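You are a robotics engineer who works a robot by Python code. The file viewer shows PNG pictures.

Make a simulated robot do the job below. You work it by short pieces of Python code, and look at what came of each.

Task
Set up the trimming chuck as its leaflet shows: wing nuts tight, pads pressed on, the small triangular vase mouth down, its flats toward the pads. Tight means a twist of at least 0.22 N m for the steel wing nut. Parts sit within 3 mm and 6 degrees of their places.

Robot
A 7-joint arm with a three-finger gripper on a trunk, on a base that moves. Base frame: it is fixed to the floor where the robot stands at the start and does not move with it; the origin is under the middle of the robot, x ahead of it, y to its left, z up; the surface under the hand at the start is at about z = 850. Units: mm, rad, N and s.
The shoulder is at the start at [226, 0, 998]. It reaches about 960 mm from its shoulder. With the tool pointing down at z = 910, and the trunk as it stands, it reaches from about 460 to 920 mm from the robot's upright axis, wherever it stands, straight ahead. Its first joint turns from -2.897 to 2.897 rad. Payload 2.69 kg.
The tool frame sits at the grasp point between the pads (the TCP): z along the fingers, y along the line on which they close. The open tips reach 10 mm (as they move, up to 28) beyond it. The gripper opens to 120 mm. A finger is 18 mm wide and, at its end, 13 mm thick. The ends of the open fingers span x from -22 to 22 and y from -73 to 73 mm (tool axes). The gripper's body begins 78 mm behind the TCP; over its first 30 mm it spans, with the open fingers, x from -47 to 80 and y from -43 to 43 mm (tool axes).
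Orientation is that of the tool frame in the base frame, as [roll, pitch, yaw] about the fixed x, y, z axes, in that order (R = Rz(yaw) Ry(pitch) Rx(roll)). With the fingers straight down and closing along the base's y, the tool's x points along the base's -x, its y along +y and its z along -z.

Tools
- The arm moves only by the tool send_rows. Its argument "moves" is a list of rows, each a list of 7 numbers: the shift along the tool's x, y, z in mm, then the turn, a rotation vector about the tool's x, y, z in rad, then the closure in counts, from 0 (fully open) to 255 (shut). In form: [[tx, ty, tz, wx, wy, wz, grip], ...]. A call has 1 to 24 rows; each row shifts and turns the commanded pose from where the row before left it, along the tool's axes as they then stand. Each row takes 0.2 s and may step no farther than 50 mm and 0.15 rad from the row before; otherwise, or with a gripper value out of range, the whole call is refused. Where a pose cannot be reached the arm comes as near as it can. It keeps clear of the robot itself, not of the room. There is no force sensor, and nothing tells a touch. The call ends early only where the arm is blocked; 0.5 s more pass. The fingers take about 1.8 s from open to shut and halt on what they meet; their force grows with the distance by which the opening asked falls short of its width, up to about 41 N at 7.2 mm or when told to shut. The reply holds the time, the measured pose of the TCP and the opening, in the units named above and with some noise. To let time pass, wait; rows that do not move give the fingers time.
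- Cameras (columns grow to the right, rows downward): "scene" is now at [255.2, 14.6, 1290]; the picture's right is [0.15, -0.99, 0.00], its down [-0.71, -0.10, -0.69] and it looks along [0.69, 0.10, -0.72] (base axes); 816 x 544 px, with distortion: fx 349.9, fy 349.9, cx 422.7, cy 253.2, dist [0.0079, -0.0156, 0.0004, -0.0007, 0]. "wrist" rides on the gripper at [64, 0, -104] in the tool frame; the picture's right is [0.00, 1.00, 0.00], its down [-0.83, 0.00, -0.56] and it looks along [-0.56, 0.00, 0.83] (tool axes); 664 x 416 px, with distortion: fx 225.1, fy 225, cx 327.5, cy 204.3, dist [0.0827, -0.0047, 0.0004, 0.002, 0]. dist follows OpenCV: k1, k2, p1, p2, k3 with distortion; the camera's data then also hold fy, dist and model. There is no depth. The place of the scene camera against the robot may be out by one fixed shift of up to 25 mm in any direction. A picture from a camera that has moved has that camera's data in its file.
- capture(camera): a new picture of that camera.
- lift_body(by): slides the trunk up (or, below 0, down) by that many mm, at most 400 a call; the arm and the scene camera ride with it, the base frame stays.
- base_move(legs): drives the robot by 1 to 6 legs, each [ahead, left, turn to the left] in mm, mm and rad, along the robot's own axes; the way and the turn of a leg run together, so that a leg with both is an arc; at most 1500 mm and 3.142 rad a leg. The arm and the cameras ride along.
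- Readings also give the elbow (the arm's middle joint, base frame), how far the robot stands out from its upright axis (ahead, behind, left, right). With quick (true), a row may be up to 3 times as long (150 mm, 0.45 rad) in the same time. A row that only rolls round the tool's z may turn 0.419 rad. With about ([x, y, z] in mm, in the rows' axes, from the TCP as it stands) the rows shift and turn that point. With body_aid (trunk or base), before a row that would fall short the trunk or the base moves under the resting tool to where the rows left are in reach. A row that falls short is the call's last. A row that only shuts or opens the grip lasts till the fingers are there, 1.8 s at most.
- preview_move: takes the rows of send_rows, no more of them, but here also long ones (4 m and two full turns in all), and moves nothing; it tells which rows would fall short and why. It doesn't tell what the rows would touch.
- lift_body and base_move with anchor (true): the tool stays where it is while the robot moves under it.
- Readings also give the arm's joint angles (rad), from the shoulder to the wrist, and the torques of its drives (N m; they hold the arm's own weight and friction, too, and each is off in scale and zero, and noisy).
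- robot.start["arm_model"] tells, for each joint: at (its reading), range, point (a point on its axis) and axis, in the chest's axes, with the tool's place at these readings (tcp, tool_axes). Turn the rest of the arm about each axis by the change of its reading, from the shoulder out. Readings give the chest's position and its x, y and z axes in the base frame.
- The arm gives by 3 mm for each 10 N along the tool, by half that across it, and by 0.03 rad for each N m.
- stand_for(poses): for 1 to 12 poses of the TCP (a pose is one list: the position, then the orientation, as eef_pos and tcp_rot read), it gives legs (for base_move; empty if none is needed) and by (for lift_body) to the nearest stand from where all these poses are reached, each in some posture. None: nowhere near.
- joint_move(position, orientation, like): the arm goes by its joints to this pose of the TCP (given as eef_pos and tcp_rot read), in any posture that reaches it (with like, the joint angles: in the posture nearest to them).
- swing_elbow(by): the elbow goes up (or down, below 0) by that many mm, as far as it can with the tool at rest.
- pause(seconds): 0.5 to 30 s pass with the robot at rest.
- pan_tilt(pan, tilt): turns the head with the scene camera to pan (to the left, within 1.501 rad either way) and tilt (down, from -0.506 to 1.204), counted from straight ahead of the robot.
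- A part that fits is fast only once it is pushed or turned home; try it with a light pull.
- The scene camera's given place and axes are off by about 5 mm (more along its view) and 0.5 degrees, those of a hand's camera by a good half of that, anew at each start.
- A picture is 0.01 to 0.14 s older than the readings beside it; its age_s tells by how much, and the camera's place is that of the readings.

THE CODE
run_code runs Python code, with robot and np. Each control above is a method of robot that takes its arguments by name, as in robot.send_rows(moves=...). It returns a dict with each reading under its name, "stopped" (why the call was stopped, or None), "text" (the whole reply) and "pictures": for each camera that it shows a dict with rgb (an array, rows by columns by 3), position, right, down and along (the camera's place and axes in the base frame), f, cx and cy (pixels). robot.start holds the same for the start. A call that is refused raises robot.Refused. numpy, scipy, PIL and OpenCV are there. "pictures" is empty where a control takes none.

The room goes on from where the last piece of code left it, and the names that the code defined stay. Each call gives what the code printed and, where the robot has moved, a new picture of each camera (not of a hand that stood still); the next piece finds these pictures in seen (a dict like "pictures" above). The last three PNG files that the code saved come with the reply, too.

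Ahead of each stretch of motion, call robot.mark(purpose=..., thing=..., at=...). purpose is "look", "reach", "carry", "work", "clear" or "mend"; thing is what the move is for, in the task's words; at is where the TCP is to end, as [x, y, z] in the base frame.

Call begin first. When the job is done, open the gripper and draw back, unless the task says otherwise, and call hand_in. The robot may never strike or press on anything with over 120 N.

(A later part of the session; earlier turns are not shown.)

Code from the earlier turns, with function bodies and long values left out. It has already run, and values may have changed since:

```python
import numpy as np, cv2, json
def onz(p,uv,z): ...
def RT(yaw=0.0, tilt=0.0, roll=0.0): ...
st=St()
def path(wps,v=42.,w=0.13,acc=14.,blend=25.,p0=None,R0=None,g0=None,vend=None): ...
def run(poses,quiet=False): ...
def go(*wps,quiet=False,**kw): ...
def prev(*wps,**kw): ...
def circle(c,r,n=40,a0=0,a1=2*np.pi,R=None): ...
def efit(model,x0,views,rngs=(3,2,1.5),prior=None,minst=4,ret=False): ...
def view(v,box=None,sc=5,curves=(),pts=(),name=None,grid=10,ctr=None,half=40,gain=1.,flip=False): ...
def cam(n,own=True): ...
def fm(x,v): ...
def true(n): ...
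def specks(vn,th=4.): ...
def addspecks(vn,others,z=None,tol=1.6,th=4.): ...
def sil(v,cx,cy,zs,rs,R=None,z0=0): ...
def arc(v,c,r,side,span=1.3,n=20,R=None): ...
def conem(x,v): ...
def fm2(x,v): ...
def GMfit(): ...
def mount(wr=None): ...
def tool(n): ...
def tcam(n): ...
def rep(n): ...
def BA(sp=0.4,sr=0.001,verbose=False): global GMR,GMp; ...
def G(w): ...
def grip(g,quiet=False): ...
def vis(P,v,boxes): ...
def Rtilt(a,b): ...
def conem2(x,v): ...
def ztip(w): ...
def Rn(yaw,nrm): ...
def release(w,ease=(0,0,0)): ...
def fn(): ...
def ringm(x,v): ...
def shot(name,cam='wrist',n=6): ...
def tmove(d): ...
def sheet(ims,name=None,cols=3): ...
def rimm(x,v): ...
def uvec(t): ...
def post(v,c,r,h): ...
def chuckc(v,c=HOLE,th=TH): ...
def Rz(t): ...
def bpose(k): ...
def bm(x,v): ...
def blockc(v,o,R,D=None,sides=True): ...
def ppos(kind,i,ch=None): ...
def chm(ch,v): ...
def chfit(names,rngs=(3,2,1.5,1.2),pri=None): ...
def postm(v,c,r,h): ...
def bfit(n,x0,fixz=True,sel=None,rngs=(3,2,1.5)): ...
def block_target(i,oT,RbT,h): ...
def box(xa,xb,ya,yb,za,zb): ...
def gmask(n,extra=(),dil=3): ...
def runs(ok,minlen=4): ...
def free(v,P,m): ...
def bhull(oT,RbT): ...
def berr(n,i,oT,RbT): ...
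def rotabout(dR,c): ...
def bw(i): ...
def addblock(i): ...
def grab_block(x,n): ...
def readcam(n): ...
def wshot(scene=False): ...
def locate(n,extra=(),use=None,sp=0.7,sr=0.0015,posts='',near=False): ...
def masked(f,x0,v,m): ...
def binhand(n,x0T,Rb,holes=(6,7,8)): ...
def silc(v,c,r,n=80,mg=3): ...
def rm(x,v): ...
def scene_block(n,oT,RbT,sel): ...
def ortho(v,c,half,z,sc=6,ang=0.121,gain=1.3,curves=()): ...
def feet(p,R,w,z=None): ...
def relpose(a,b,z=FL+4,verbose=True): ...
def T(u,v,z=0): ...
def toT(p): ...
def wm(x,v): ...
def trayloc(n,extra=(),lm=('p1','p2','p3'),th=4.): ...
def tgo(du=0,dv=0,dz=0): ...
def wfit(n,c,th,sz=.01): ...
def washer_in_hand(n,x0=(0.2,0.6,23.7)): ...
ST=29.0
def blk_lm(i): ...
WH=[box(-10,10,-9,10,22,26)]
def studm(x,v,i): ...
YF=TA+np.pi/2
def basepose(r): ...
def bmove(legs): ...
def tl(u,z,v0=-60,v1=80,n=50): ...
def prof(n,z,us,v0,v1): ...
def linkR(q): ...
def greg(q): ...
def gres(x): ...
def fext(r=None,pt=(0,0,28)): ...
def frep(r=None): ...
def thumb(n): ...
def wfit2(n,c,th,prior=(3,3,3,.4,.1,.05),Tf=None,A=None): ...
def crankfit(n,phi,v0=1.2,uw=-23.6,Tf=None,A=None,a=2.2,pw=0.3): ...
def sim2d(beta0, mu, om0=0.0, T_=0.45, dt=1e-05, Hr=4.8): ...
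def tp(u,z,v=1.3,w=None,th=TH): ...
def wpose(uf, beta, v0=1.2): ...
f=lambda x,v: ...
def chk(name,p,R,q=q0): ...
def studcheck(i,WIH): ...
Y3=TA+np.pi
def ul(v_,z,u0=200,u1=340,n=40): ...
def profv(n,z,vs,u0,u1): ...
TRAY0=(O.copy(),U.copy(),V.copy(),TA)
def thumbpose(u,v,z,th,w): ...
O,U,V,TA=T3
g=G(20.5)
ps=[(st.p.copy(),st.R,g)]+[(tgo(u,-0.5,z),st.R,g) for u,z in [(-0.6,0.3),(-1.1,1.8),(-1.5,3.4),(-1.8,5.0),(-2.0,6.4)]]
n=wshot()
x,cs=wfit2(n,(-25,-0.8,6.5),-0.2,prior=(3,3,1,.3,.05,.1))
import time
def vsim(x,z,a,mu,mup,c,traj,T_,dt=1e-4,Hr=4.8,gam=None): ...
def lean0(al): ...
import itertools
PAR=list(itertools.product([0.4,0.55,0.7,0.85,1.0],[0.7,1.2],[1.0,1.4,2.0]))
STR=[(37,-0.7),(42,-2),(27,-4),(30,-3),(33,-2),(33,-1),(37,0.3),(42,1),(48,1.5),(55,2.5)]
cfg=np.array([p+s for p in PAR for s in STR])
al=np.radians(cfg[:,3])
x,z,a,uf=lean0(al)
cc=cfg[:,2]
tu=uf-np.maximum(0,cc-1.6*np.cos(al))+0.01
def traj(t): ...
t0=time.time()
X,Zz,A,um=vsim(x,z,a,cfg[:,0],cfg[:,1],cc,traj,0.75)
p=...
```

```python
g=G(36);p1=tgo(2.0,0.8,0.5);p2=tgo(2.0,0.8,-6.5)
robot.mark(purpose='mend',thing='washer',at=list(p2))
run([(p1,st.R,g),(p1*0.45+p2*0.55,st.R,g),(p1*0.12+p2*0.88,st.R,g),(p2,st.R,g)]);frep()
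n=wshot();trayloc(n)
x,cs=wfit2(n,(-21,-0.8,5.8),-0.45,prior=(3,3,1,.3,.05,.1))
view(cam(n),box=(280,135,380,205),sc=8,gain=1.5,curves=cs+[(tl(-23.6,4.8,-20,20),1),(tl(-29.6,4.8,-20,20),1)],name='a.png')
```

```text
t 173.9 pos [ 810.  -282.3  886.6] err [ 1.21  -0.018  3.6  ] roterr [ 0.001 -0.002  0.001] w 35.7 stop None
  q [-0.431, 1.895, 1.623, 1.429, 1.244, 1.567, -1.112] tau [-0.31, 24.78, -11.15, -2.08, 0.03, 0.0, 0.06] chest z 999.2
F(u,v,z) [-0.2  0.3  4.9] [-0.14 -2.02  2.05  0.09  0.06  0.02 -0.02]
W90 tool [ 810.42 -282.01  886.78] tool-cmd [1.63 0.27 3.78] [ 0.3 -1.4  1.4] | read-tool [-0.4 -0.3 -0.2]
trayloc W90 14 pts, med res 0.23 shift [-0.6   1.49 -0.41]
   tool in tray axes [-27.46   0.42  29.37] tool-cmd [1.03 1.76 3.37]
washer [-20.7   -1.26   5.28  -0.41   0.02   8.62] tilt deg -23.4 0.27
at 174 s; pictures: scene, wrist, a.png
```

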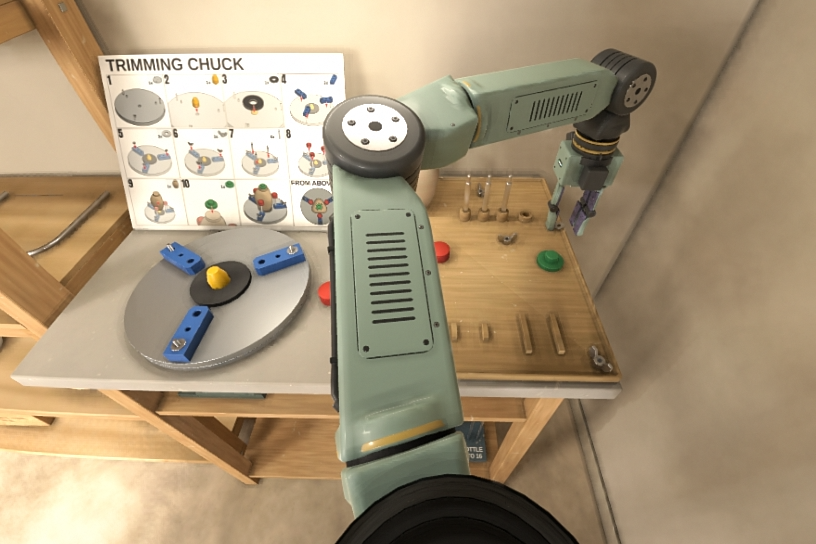

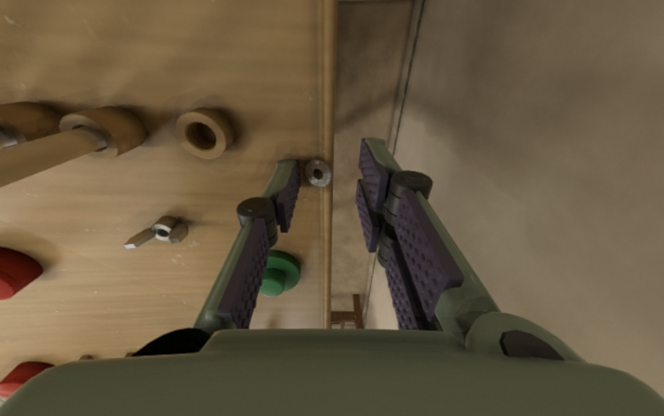

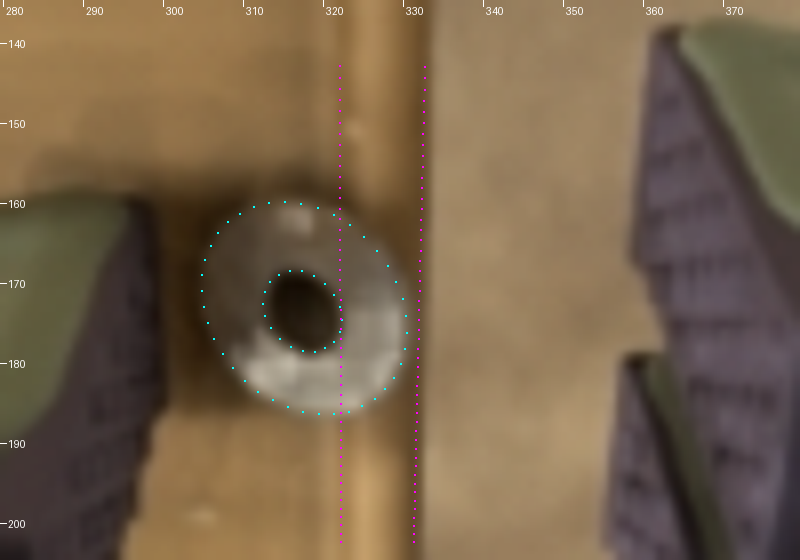

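```python
def Ecmd(w): return toT(st.p+st.R@np.array([0,-w/2,ztip(w)-2.0]))
E=Ecmd(35.7);print(E)
E1=E+[-0.8,-1.2,-0.2];t10=np.radians(10)
ps=[]
for s,w in [(0.33,32.4),(0.67,29.2),(1,26)]:
    e=E+(E1-E)*s+[0,0,0.8*(s<1)];ps.append((*thumbpose(*e,t10*s,w),G(w)))
robot.mark(purpose='mend',thing='washer',at=list(ps[-1][0]))
run(ps);frep()
n=wshot();trayloc(n);print('thumb edge',thumb(n))
x,cs=wfit2(n,(-21,-1.2,5.3),-0.41,prior=(3,3,.3,.3,.05,.1))
view(cam(n),box=(280,135,380,205),sc=8,gain=1.5,curves=cs+[(tl(-23.6,4.8,-20,20),1),(tl(-29.6,4.8,-20,20),1)],name='a.png')
```

```text
[-11.228   1.659  -0.2  ]
t 175.0 pos [ 811.3 -281.4  883.1] err [1.286 1.004 3.147] roterr [-0.     0.004  0.001] w 25.7 stop None
  q [-0.312, 1.923, 1.709, 1.339, 1.271, 1.684, -1.112] tau [-0.72, 27.49, -11.4, -2.66, 0.32, 0.23, 0.02] chest z 999.1
F(u,v,z) [-0.5  0.7  1.8] [-0.55 -0.56  0.89 -0.05  0.14 -0.08 -0.06]
W91 tool [ 811.48 -281.12  883.33] tool-cmd [1.47 1.28 3.38] [0.1 4.  1.3] | read-tool [-0.2 -0.3 -0.2]
trayloc W91 12 pts, med res 0.32 shift [-0.13 -0.33  0.49]
   tool in tray axes [-28.56  -0.99  26.82] tool-cmd [1.34 0.96 3.87]
thumb edge [-11.391  -0.915   3.452]
washer [-21.23  -1.34   5.33  -0.44   0.02   8.8 ] tilt deg -25.0 0.24
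at 175 s; pictures: scene, wrist, a.png
```

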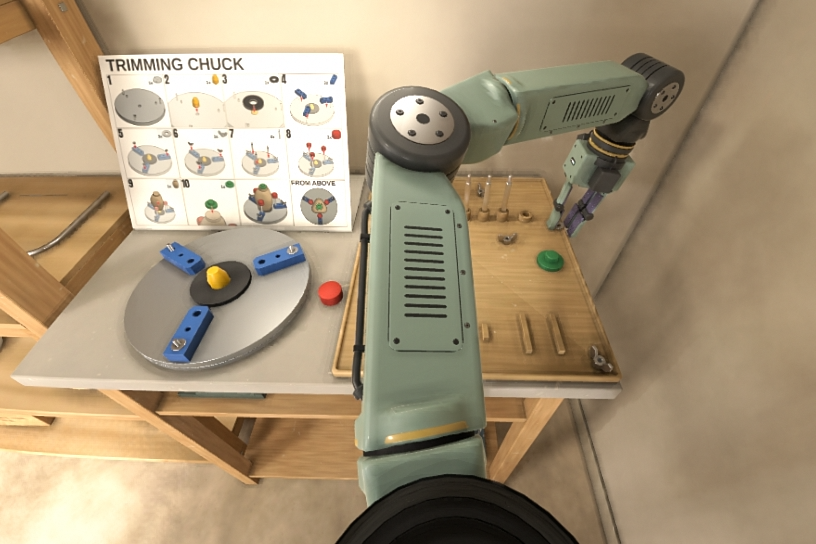

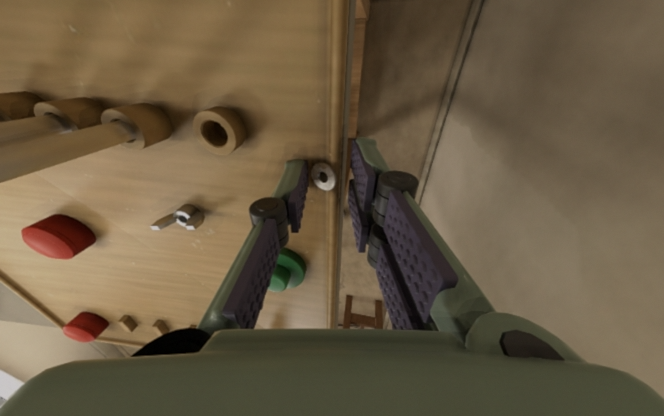

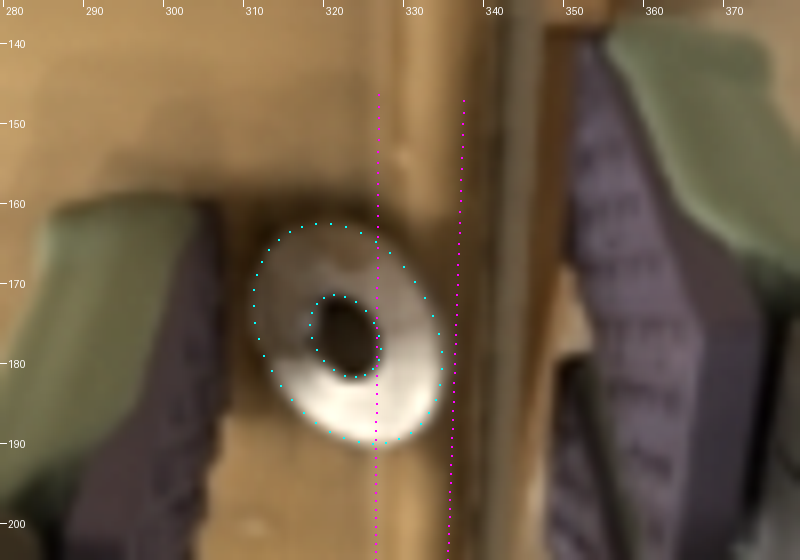

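```python
pts=[(-0.9,-0.9),(-1.9,-0.9),(-2.5,-0.4),(-3.3,0.8),(-4.2,2.2),(-5.0,3.5),(-5.6,4.5)]
ps=[(tgo(u,0,z),st.R,st.g) for u,z in pts]
robot.mark(purpose='work',thing='washer',at=list(ps[-1][0]))
run(ps);frep()
n=wshot();trayloc(n);print('thumb edge',thumb(n))
x,cs=wfit2(n,(-26,-1.2,6.5),-0.1,prior=(3,3,.5,.3,.05,.1))
view(cam(n),box=(280,135,380,205),sc=8,gain=1.5,curves=cs+[(tl(-23.6,4.8,-20,20),1),(tl(-29.6,4.8,-20,20),1)],name='a.png')
```

```text
t 176.6 pos [ 812.3 -287.2  886.3] err [1.61  0.763 1.847] roterr [-0.     0.002  0.001] w 25.7 stop None
  q [-0.297, 1.925, 1.707, 1.321, 1.267, 1.691, -1.114] tau [-0.08, 28.25, -12.07, -3.31, 0.17, 0.49, 0.12] chest z 999.1
F(u,v,z) [-0.4 -0.2 -0.4] [ 0.09  0.04  0.16 -0.68 -0.    0.19  0.04]
W92 tool [ 812.75 -287.35  886.35] tool-cmd [2.06 0.61 1.89] [-0.6  1.8  1.3] | read-tool [-0.5  0.2 -0. ]
trayloc W92 13 pts, med res 0.35 shift [-0.23  0.57  0.73]
   tool in tray axes [-33.99  -1.5   30.08] tool-cmd [1.83 1.19 2.62]
thumb edge [-16.849  -1.47    6.691]
washer [-26.5   -1.51   6.59   0.16  -0.1    9.55] tilt deg 9.3 0.77
at 177 s; pictures: scene, wrist, a.png
```

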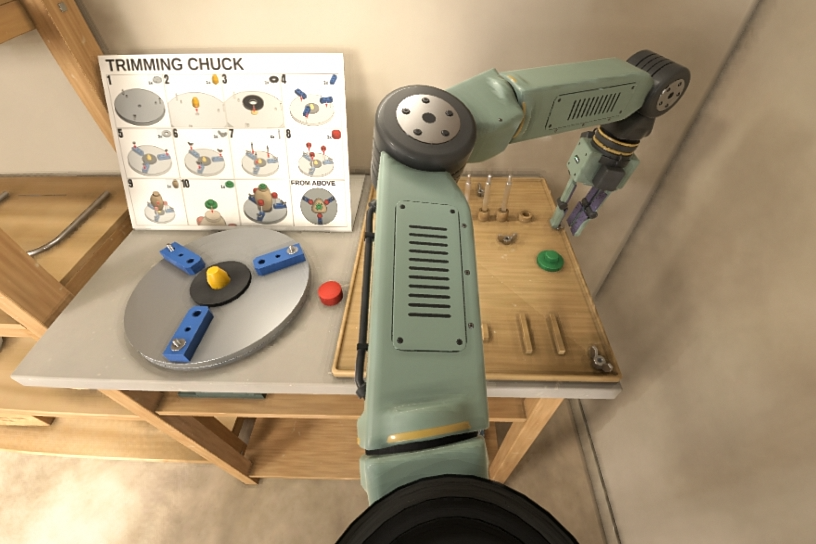

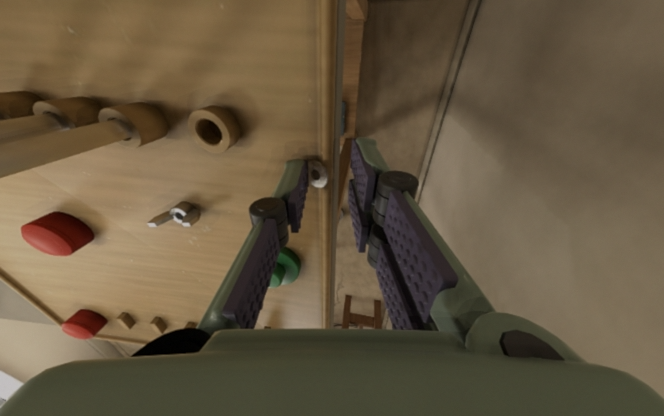

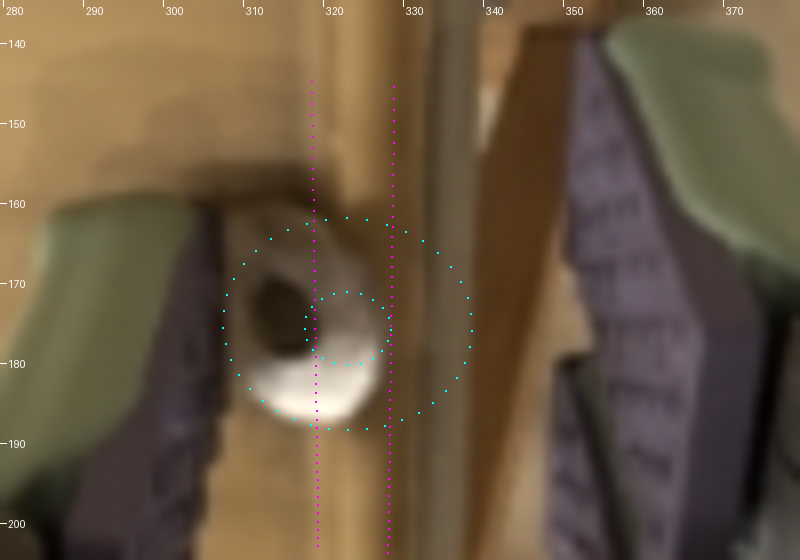

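```python
pts=[(-1.5,3.0),(-5,6.0),(-9,7.0),(-10.6,6.2),(-10.8,4.6),(-11.1,3.2),(-11.4,1.9),(-11.5,0.8)]
ps=[(tgo(u,0,z),st.R,st.g) for u,z in pts]
robot.mark(purpose='mend',thing='washer',at=list(ps[-1][0]))
run(ps);frep()
n=wshot(True);trayloc(n);print('thumb edge',thumb(n))
a=view(cam(n),box=(260,135,360,205),sc=8,gain=1.5,curves=[(tl(-23.6,4.8,-20,20),1),(tl(-29.6,4.8,-20,20),1),circle(T(-21.3,-1.3,6.4),9,40)]);b=view(cam('S'+n[1:]),ctr=T(-22,0,5),half=20,sc=14,curves=[circle(T(-21.3,-1.3,6.4),9,30)])
sheet([a,b],'a.png',2)
```

```text
t 178.2 pos [ 814.  -298.4  889.9] err [1.922 0.979 4.647] roterr [-0.     0.002  0.001] w 25.9 stop None
  q [-0.264, 1.925, 1.71, 1.288, 1.267, 1.7, -1.114] tau [0.34, 26.22, -10.6, -2.83, 0.24, 0.09, 0.13] chest z 999.2
F(u,v,z) [0.3 0.5 4.6] [ 0.51 -2.34  1.5  -0.19  0.06 -0.21  0.05]
W93 tool [ 814.34 -298.58  889.39] tool-cmd [2.27 0.8  4.14] [0.  2.3 2. ] | read-tool [-0.3  0.2  0.5]
trayloc W93 14 pts, med res 0.33 shift [-0.06  0.97  0.51]
   tool in tray axes [-44.96  -1.95  32.9 ] tool-cmd [2.21 1.77 4.65]
thumb edge [-27.716  -1.893   9.521]
at 178 s; pictures: scene, wrist, a.png
```

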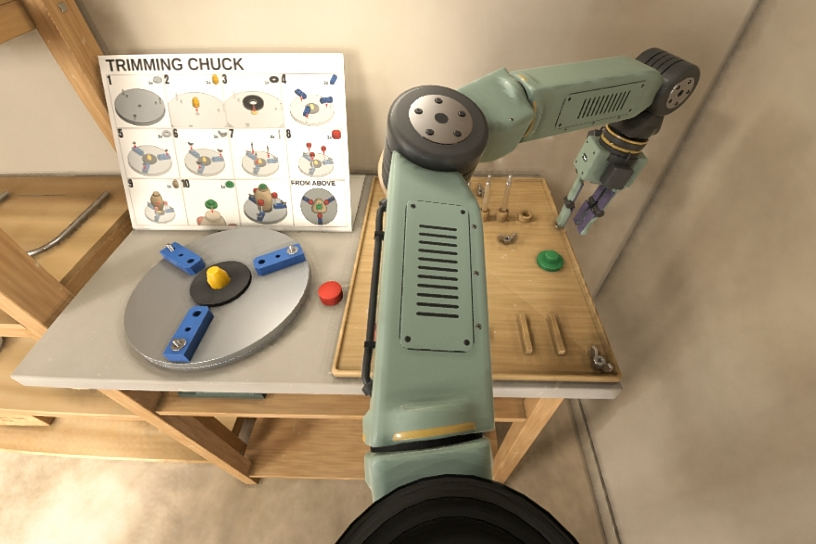

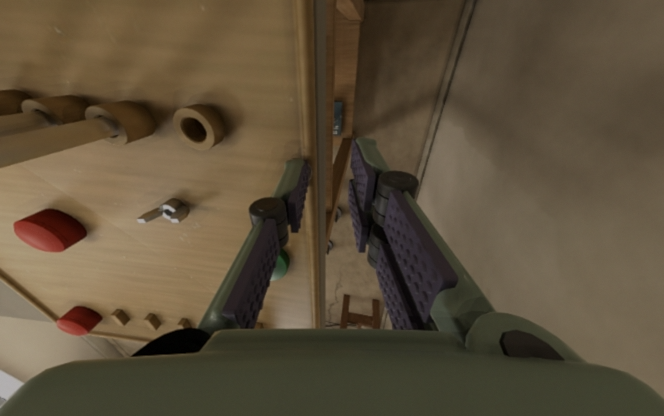

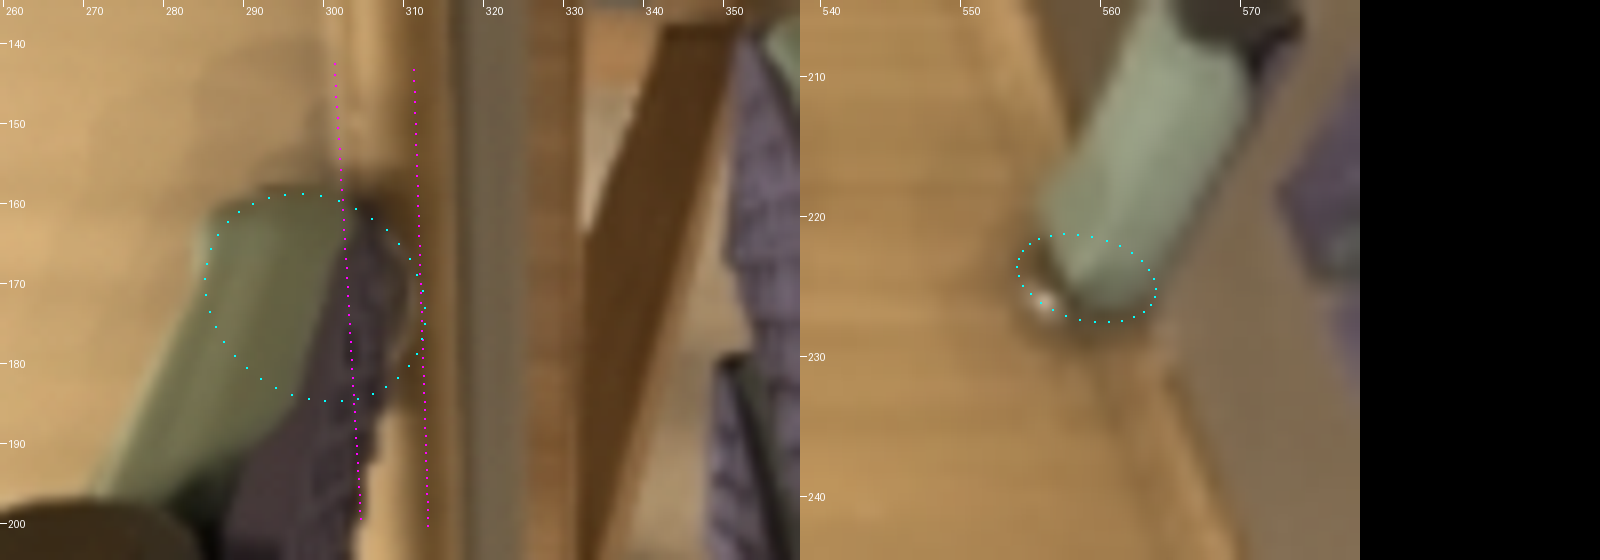

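```python
E=Ecmd(25.9);print(E);ps=[]
for s in (0.15,0.36,0.6,0.82,1):
    e=E+np.array([-5.2,0,0.15])*s;ps.append((*thumbpose(*e,t10*(1-0.8*s),25.9),st.g))
robot.mark(purpose='work',thing='washer',at=list(ps[-1][0]))
run(ps);frep()
n=wshot(True);trayloc(n);print('thumb edge',thumb(n))
a=view(cam(n),box=(260,135,360,205),sc=8,gain=1.6,curves=[(tl(-23.6,4.8,-20,20),1),(tl(-29.6,4.8,-20,20),1),circle(T(-25.5,-1.3,6.4),9,40)]);b=view(cam('S'+n[1:]),ctr=T(-22,0,5),half=20,sc=14,curves=[circle(T(-25.5,-1.3,6.4),9,30)])
sheet([a,b],'a.png',2)
```

```text
[-29.178   0.459   4.895]
t 179.5 pos [ 814.1 -300.5  892.5] err [1.807 0.647 4.921] roterr [ 0.007 -0.004  0.002] w 25.9 stop None
  q [-0.351, 1.908, 1.648, 1.36, 1.248, 1.606, -1.119] tau [0.38, 24.45, -11.3, -1.56, -0.25, -0.41, 0.05] chest z 999.2
F(u,v,z) [ 1.6 -0.   6.4] [ 0.55 -3.16  1.53  0.78 -0.28 -0.47 -0.03]
W94 tool [ 814.89 -299.87  892.42] tool-cmd [2.6  1.28 4.84] [ 7.2 -4.4  1.1] | read-tool [-0.8 -0.6  0.1]
trayloc W94 11 pts, med res 0.22 shift [-1.09  0.81 -0.18]
   tool in tray axes [-46.34  -1.29  35.24] tool-cmd [1.51 2.09 4.66]
thumb edge [-32.325  -1.407   9.798]
at 180 s; pictures: scene, wrist, a.png
```

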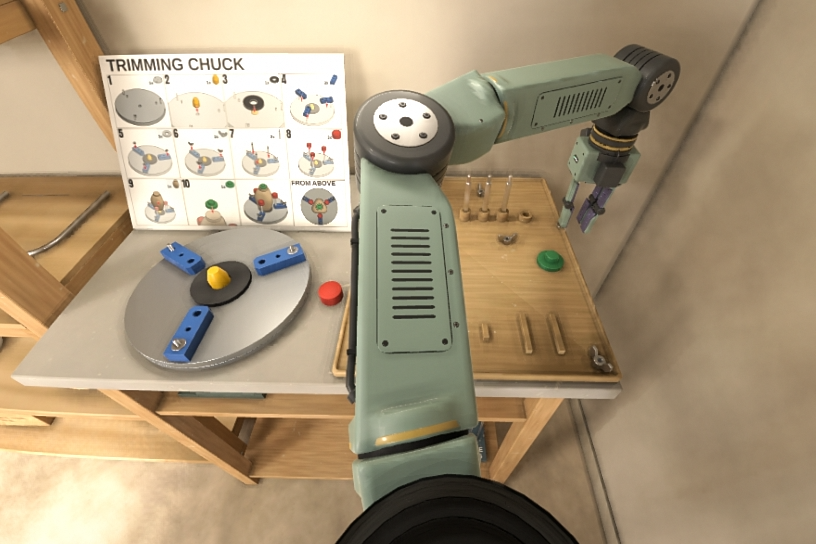

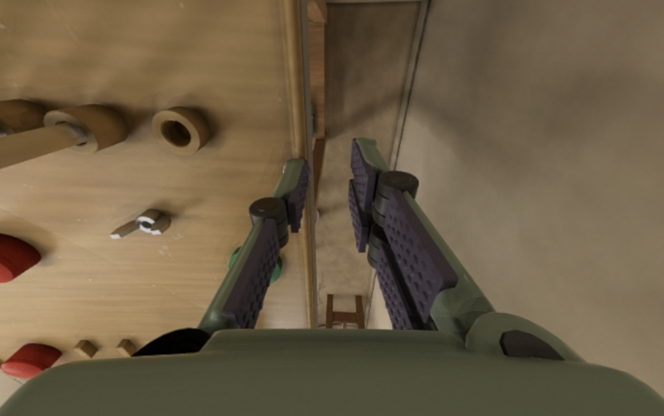

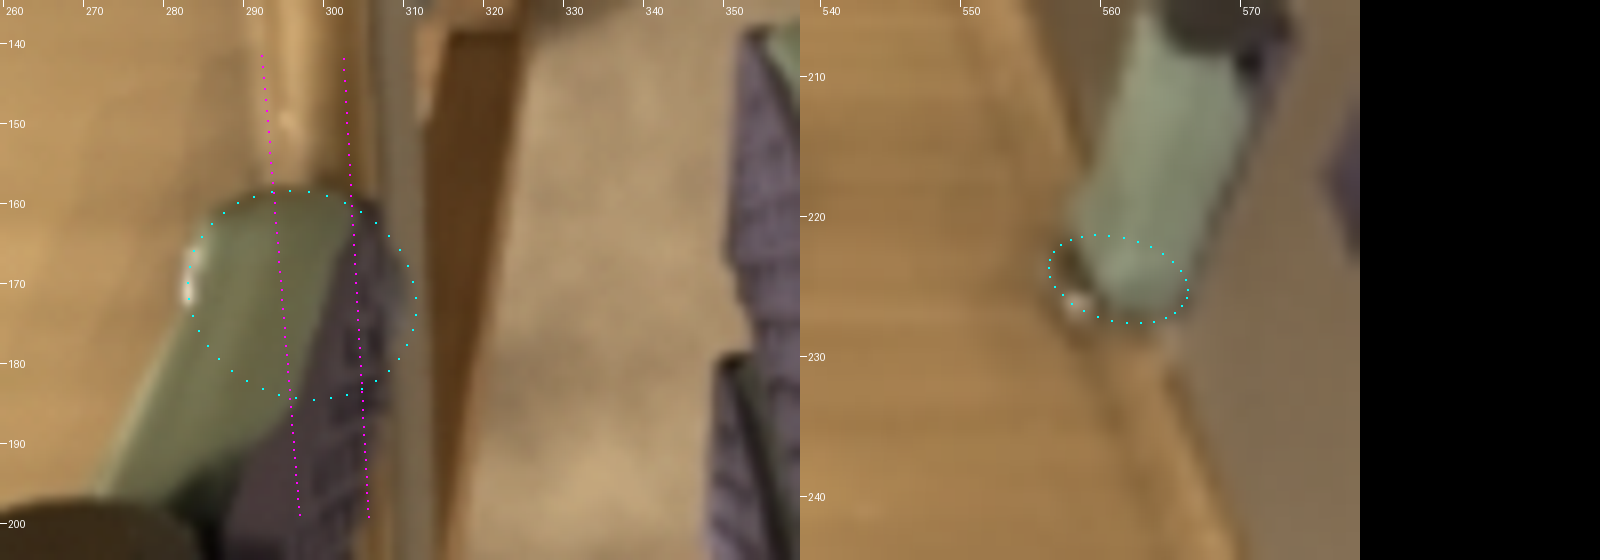

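```python
us=np.arange(-36,-16,0.1);pr=prof('W94',-8,us,-45,-18);d_=np.gradient(pr);k=(us>-33)&(us<-27);print('outer foot',us[k][np.argmax(d_[k])])
pr=prof('W93',-8,us,-45,-18);d_=np.gradient(pr);print('outer foot W93',us[k][np.argmax(d_[k])])
print('inner edge of washer',toT(onz(cam('W94'),(282.4,170),5.9+857)),'W93 outer edge',toT(onz(cam('W93'),(310.7,173),6.4+857)))
view(cam('W94'),box=(270,135,330,200),sc=12,gain=1.7,curves=[(tl(-29.6,-8,-20,20),2)],name='a.png')
```

```text
outer foot -29.69999999999991
outer foot W93 -29.499999999999908
inner edge of washer [-16.009  -2.1     5.9  ] W93 outer edge [-28.989  -1.525   6.4  ]
at 180 s; pictures: a.png
```

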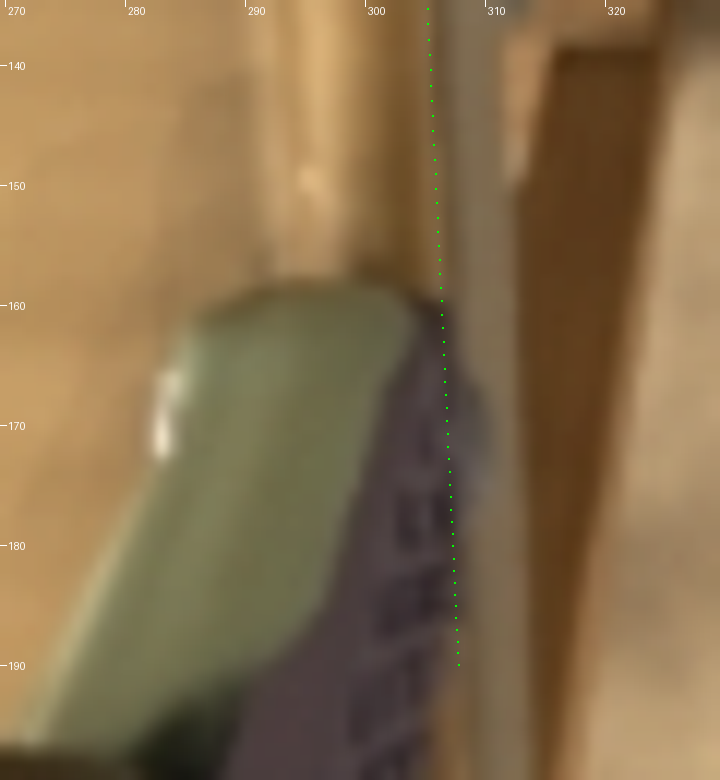

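```python
R=RT(TA+np.pi/2);pe=tgo(-1.3,0,0)
ps=[(tgo(-0.7),st.R,st.g),(pe,st.R,st.g),(pe+[0,0,2.2],st.R,st.g),(pe+[0,0,5],st.R,st.g)]
OFF=np.array([1.3,1.4,2.5]);p=T(-26.8,-1.6,39.5)-OFF
robot.mark(purpose='reach',thing='washer',at=list(T(-26.8,-1.6,29)))
ps+=path([(p,R,G(29))],p0=ps[-1][0],v=8,acc=4)
run(ps);frep()
n=wshot();trayloc(n)
x,cs=wfit2(n,(-26.5,-1.6,6.4),0,prior=(3,3,.05,.3,.05,.1))
view(cam(n),box=(280,135,380,205),sc=8,gain=1.5,curves=cs+[(tl(-23.6,4.8,-20,20),1),(tl(-29.6,4.8,-20,20),1)],name='a.png')
```

```text
t 181.9 pos [ 811.8 -281.1  895.9] err [ 1.349 -0.073  1.9  ] roterr [-0.002  0.002  0.001] w 28.9 stop None
  q [-0.428, 1.904, 1.614, 1.407, 1.23, 1.583, -1.096] tau [-0.2, 27.27, -12.97, -2.78, -0.11, 0.02, 0.08] chest z 999.1
F(u,v,z) [-0.2 -0.1 -0.5] [-0.03  0.36  0.15 -0.54 -0.06  0.04 -0.  ]
W95 tool [ 811.92 -280.76  896.2 ] tool-cmd [1.47 0.27 2.2 ] [-2.4  2.9  0.7] | read-tool [-0.1 -0.3 -0.3]
trayloc W95 12 pts, med res 0.22 shift [-0.04  1.02 -0.42]
   tool in tray axes [-26.93  -1.72  38.78] tool-cmd [1.43 1.28 1.78]
washer [-27.17  -0.91   6.4    0.03  -0.02   8.95] tilt deg 1.9 0.33
at 182 s; pictures: scene, wrist, a.png
```

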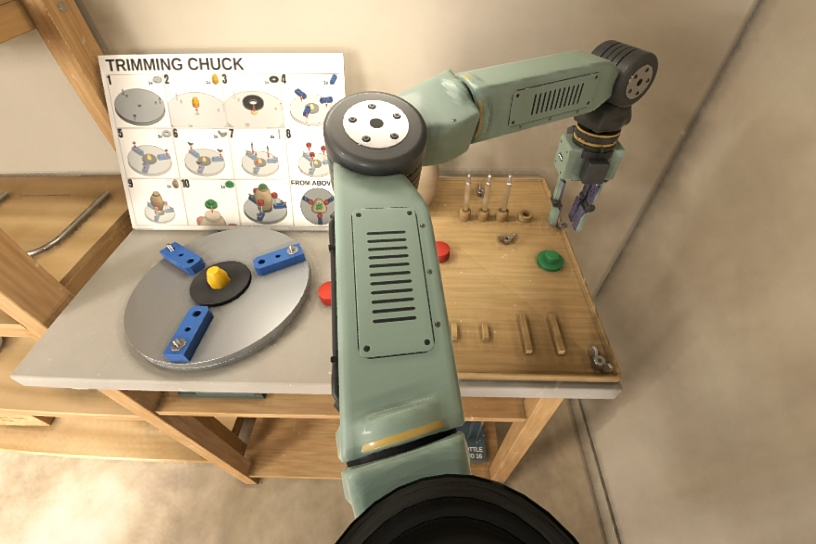

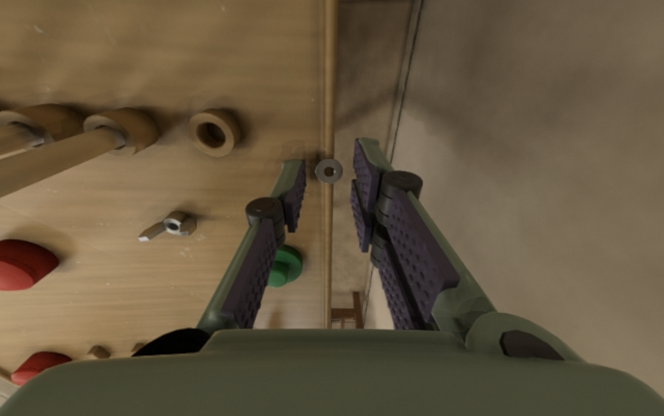

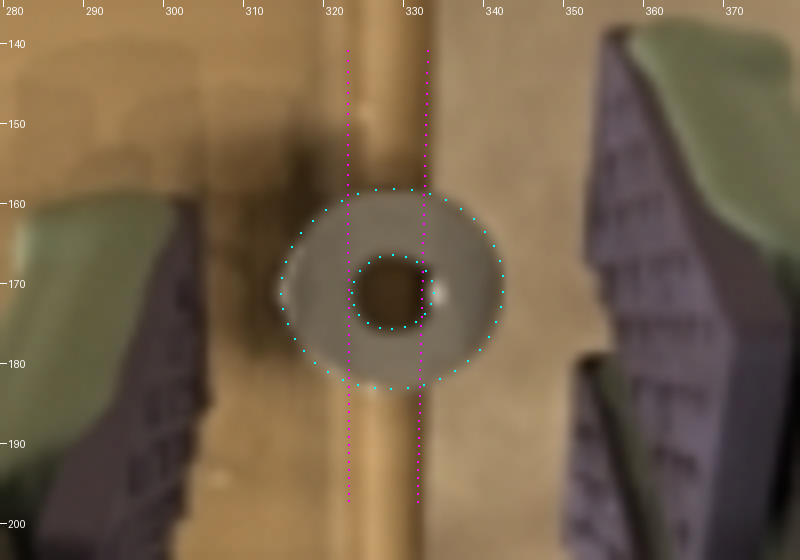

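```python
p=tgo(0.1,0.7,-10.2)
robot.mark(purpose='reach',thing='washer',at=list(p))
go((p,st.R,st.g),v=4,acc=2.5);frep()
n=wshot();trayloc(n)
x,cs=wfit(n,(-27.2,-0.9,6.4),0)
view(cam(n),box=(280,135,380,205),sc=8,gain=1.5,curves=cs,name='a.png')
```

```text
t 183.0 pos [ 810.7 -280.1  885.5] err [0.956 0.912 1.7  ] roterr [-0.002  0.002  0.001] w 28.9 stop None
  q [-0.431, 1.894, 1.625, 1.421, 1.239, 1.569, -1.101] tau [-0.16, 26.72, -12.7, -2.72, -0.01, 0.15, 0.11] chest z 999.1
F(u,v,z) [-0.5 -0.   0.4] [ 0.01 -0.17  0.48 -0.56  0.04  0.17  0.03]
W96 tool [ 810.91 -280.55  886.16] tool-cmd [1.17 0.47 2.36] [-1.3  2.4  0.5] | read-tool [-0.2  0.4 -0.7]
trayloc W96 10 pts, med res 0.2 shift [ 0.18  1.49 -0.07]
   tool in tray axes [-26.15  -1.02  29.1 ] tool-cmd [1.35 1.96 2.3 ]
washer [-27.001  -0.802   6.4    -0.043   0.01    8.922] 0.3 in tool [-0.158  0.827 22.697]
at 183 s; pictures: scene, wrist, a.png
```

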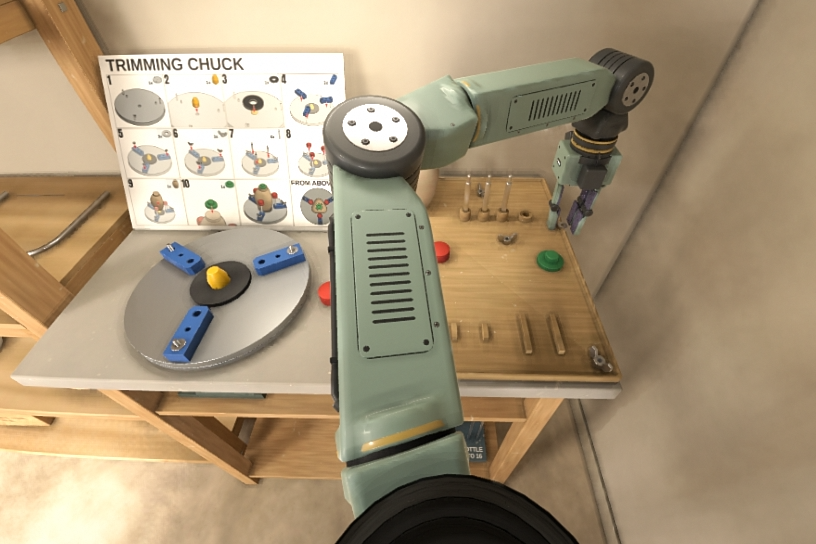

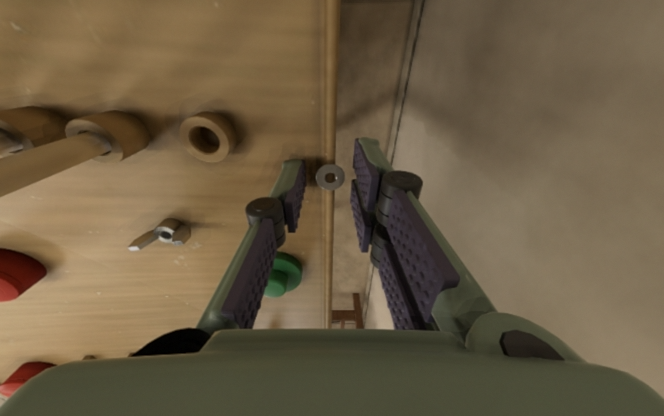

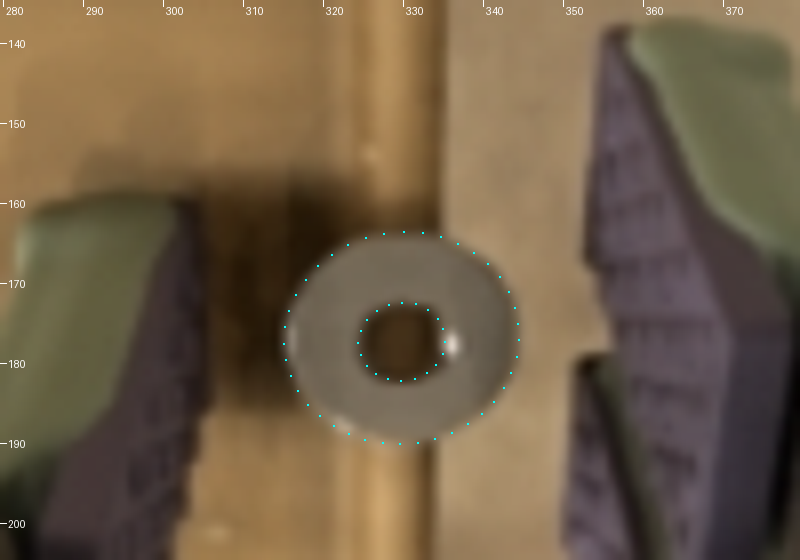

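```python
O,U,V,TA=TRAY0
robot.mark(purpose='reach',thing='washer',at=list(st.p))
grip(223)
robot.mark(purpose='carry',thing='washer',at=list(st.p+[-5,15,40]))
go((st.p+[0,0,12],st.R,223),(st.p+[-5,15,40],st.R,223),v=14,acc=4,blend=8)
n=wshot();x,im=washer_in_hand(n,(0,0.6,22.8));im.save('a.png')
```

```text
t 183.8 pos [ 810.7 -280.   885.4] err [0.956 1.012 1.6  ] roterr [-0.002  0.002  0.001] w 17.5 stop None
  q [-0.431, 1.894, 1.623, 1.421, 1.239, 1.569, -1.103] tau [-0.04, 27.03, -12.87, -2.85, -0.08, 0.03, 0.06] chest z 999.1
t 185.6 pos [ 805.7 -266.1  926.3] err [ 0.956 -0.088  2.5  ] roterr [-0.002  0.002  0.001] w 17.5 stop None
  q [-0.469, 1.946, 1.574, 1.419, 1.196, 1.621, -1.08] tau [-0.39, 25.82, -12.91, -3.36, 0.04, 0.03, 0.12] chest z 999.1
W97 tool [ 806.31 -265.52  926.43] tool-cmd [1.57 0.5  2.63] [-1.3  1.9  0.1] | read-tool [-0.6 -0.6 -0.1]
washer in hand [-0.146  0.495 22.8    0.001  0.038  8.966  3.257] 0.32
at 186 s; pictures: scene, wrist, a.png
```

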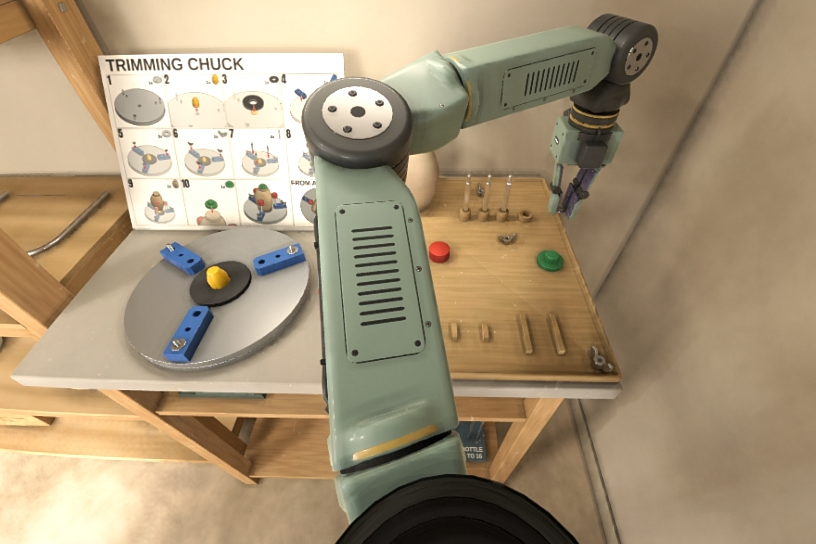

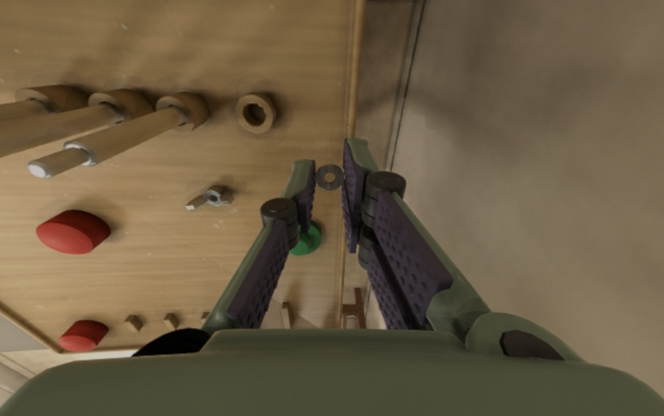

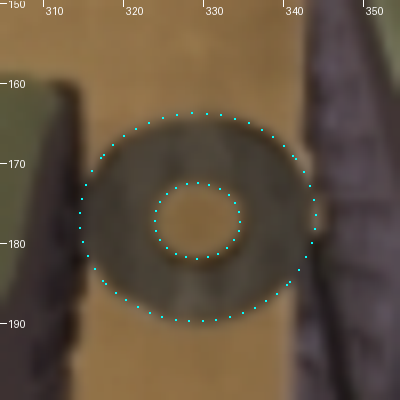

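```python
WIH=np.array([-0.1,0.5,22.8])
R=RT(YF);s=ppos('s',2)+[0,0,ST]
p=s+[0,0,1.6+20]-R@WIH-np.array([1.0,0.5,1.0])
wps=[(np.array([715,-175,968.]),RT(Y3-0.3),st.g),(np.array([640,110,972.]),RT(YF+0.45),st.g),(p+[-2,-25,16],R,st.g),(p,R,st.g,14)]
prev(*wps,v=47,acc=13,blend=60)
robot.mark(purpose='carry',thing='washer',at=list(p+[0,0,-30]))
go(*wps,v=47,acc=13,blend=60)
n=wshot(True)
cs=locate(n,[WH],near=True)
v=cam(n)
x,rms=efit(lambda x,v:studm(x,v,2),[*s[:2],2.9],[v],(2.5,2,1.5),prior=[2,2,.1]);print('stud',x,x[:2]-s[:2],rms)
xw,im=washer_in_hand(n,WIH)
pt,Rt=tool(n);print('washer-stud',(pt+Rt@WIH)-np.r_[x[:2],s[2]])
sheet([view(v,box=(200,0,600,270),sc=2.5,curves=cs),view(v,box=(295,125,365,200),sc=9,curves=[c for c,_ in studm(x,v,2)])],'a.png',2)
```

```text
20 rows every row is in reach
t 190.0 pos [627.8 376.9 945.9] err [ 1.3   -0.579  2.1  ] roterr [0.001 0.003 0.006] w 17.5 stop None
  q [-1.532, 1.798, 1.391, 1.185, 1.426, 1.822, 1.752] tau [-0.75, 30.43, -12.45, -1.32, 0.0, -0.02, 0.07] chest z 1000.3
W98 tool [627.55 376.7  946.32] tool-cmd [ 1.05 -0.78  2.52] [1.8 3.2 6.1] | read-tool [ 0.2  0.2 -0.4]
locate W98 [ 0.35 -0.11  0.88] [ 0.2 -1.8  3.2] rms 0.35 tool shift [-0.2   0.36 -0.8 ]
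W98 tool [627.35 377.06 945.52] tool-cmd [ 0.85 -0.42  1.72] [1.5 3.5 2.5] | read-tool [ 0.5 -0.2  0.4]
stud [626.966 377.551   2.996] [-0.026 -0.467] 0.5131051300783063
washer in hand [-0.094  0.267 22.8   -0.009 -0.053  8.685  3.291] 0.35
washer-stud [-0.207 -0.423 22.317]
at 190 s; pictures: scene, wrist, a.png
```

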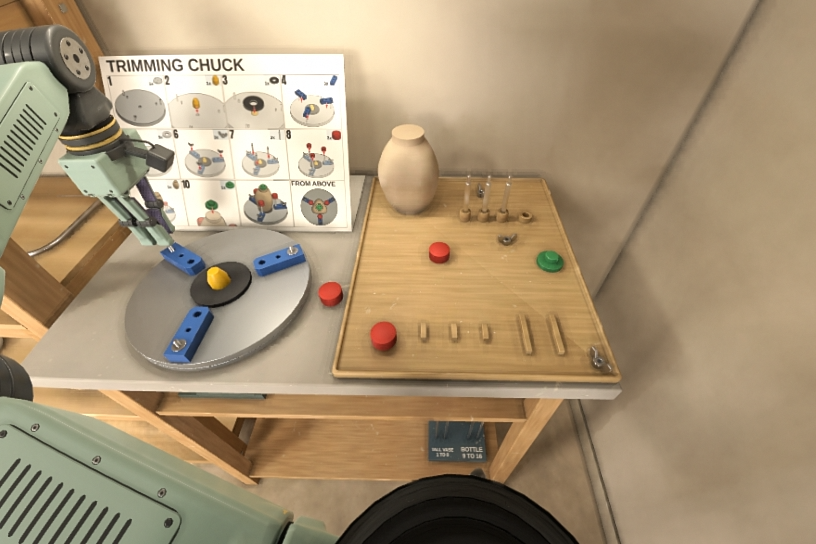

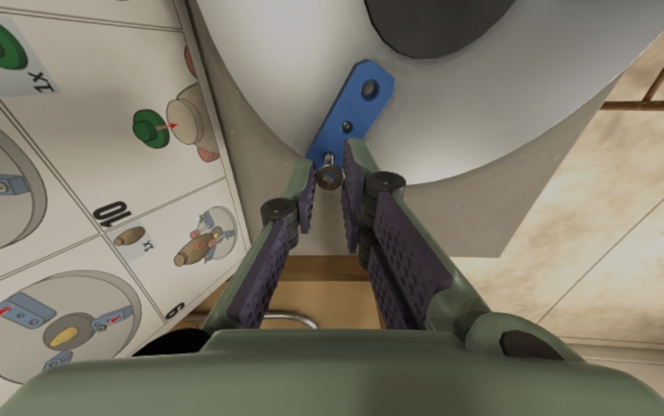

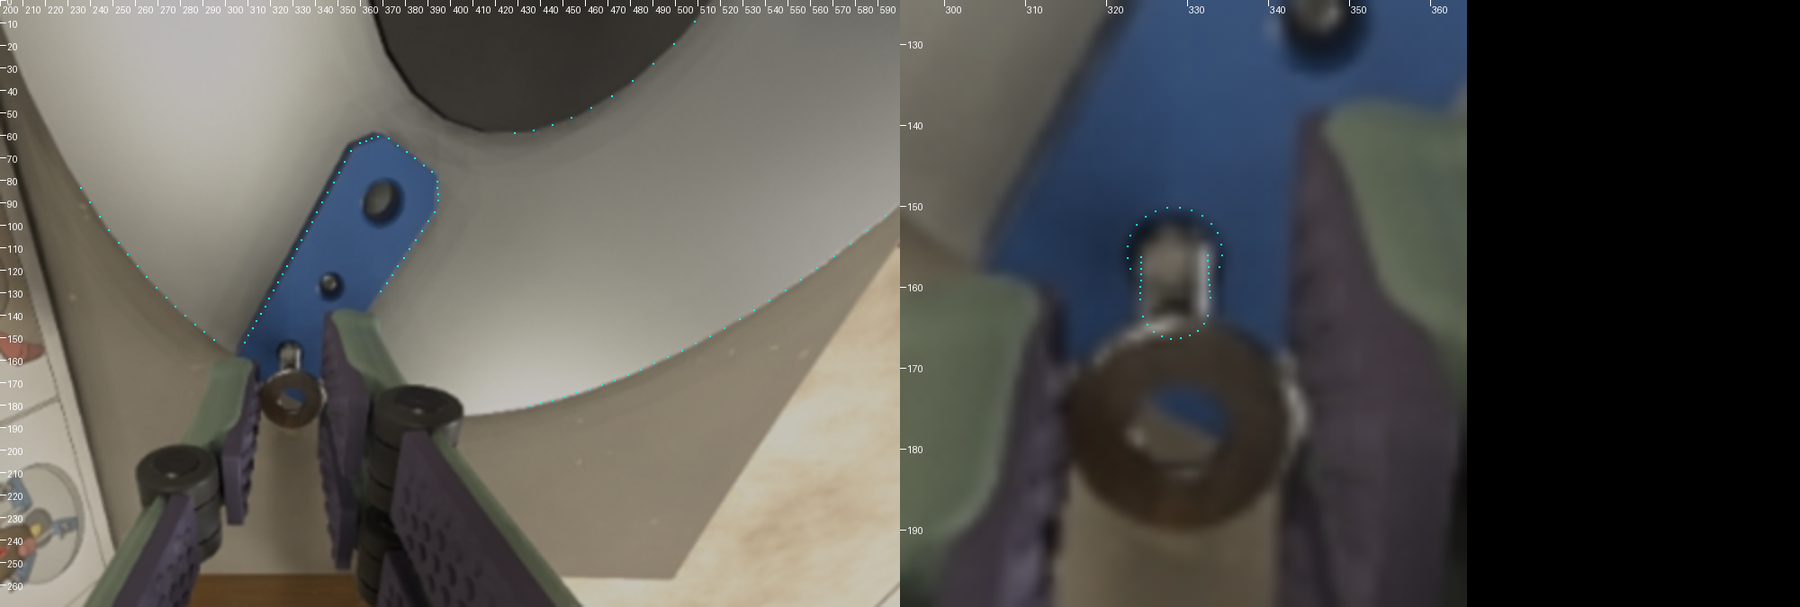

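```python
p=st.p+[0.2,0.6,-19.6]
go((p+[0,0,9],st.R,st.g),(p,st.R,st.g,4),v=7,acc=3,blend=3)
n=studcheck(2,WIH)
```

```text
t 191.6 pos [627.9 378.3 927. ] err [1.2   0.221 2.8  ] roterr [0.003 0.003 0.006] w 17.5 stop None
  q [-1.543, 1.773, 1.407, 1.211, 1.44, 1.796, 1.744] tau [-0.29, 29.67, -12.79, -0.66, -0.11, -0.02, 0.05] chest z 1000.3
W99 tool [627.35 378.64 926.85] tool-cmd [0.65 0.56 2.65] [3.2 3.3 6.9] | read-tool [ 0.5 -0.3  0.2]
F(u,v,z) [-0.2 -0.3 -0.4] [-0.12  0.22 -0.02 -1.01 -0.07 -0.08 -0.03]
locate W99 [ 0.27  0.19 -0.69] [ 0.1 -0.2 -0.4] rms 0.43 tool shift [-0.21 -0.27  0.67]
W99 tool [627.14 378.37 927.52] tool-cmd [0.44 0.29 3.32] [3.2 3.  7.1] | read-tool [ 0.8 -0.1 -0.5]
washer-stud [-0.427  0.456  4.318] in tool [-0.522  0.376 -4.315]
at 192 s; pictures: scene, wrist, a.png
```

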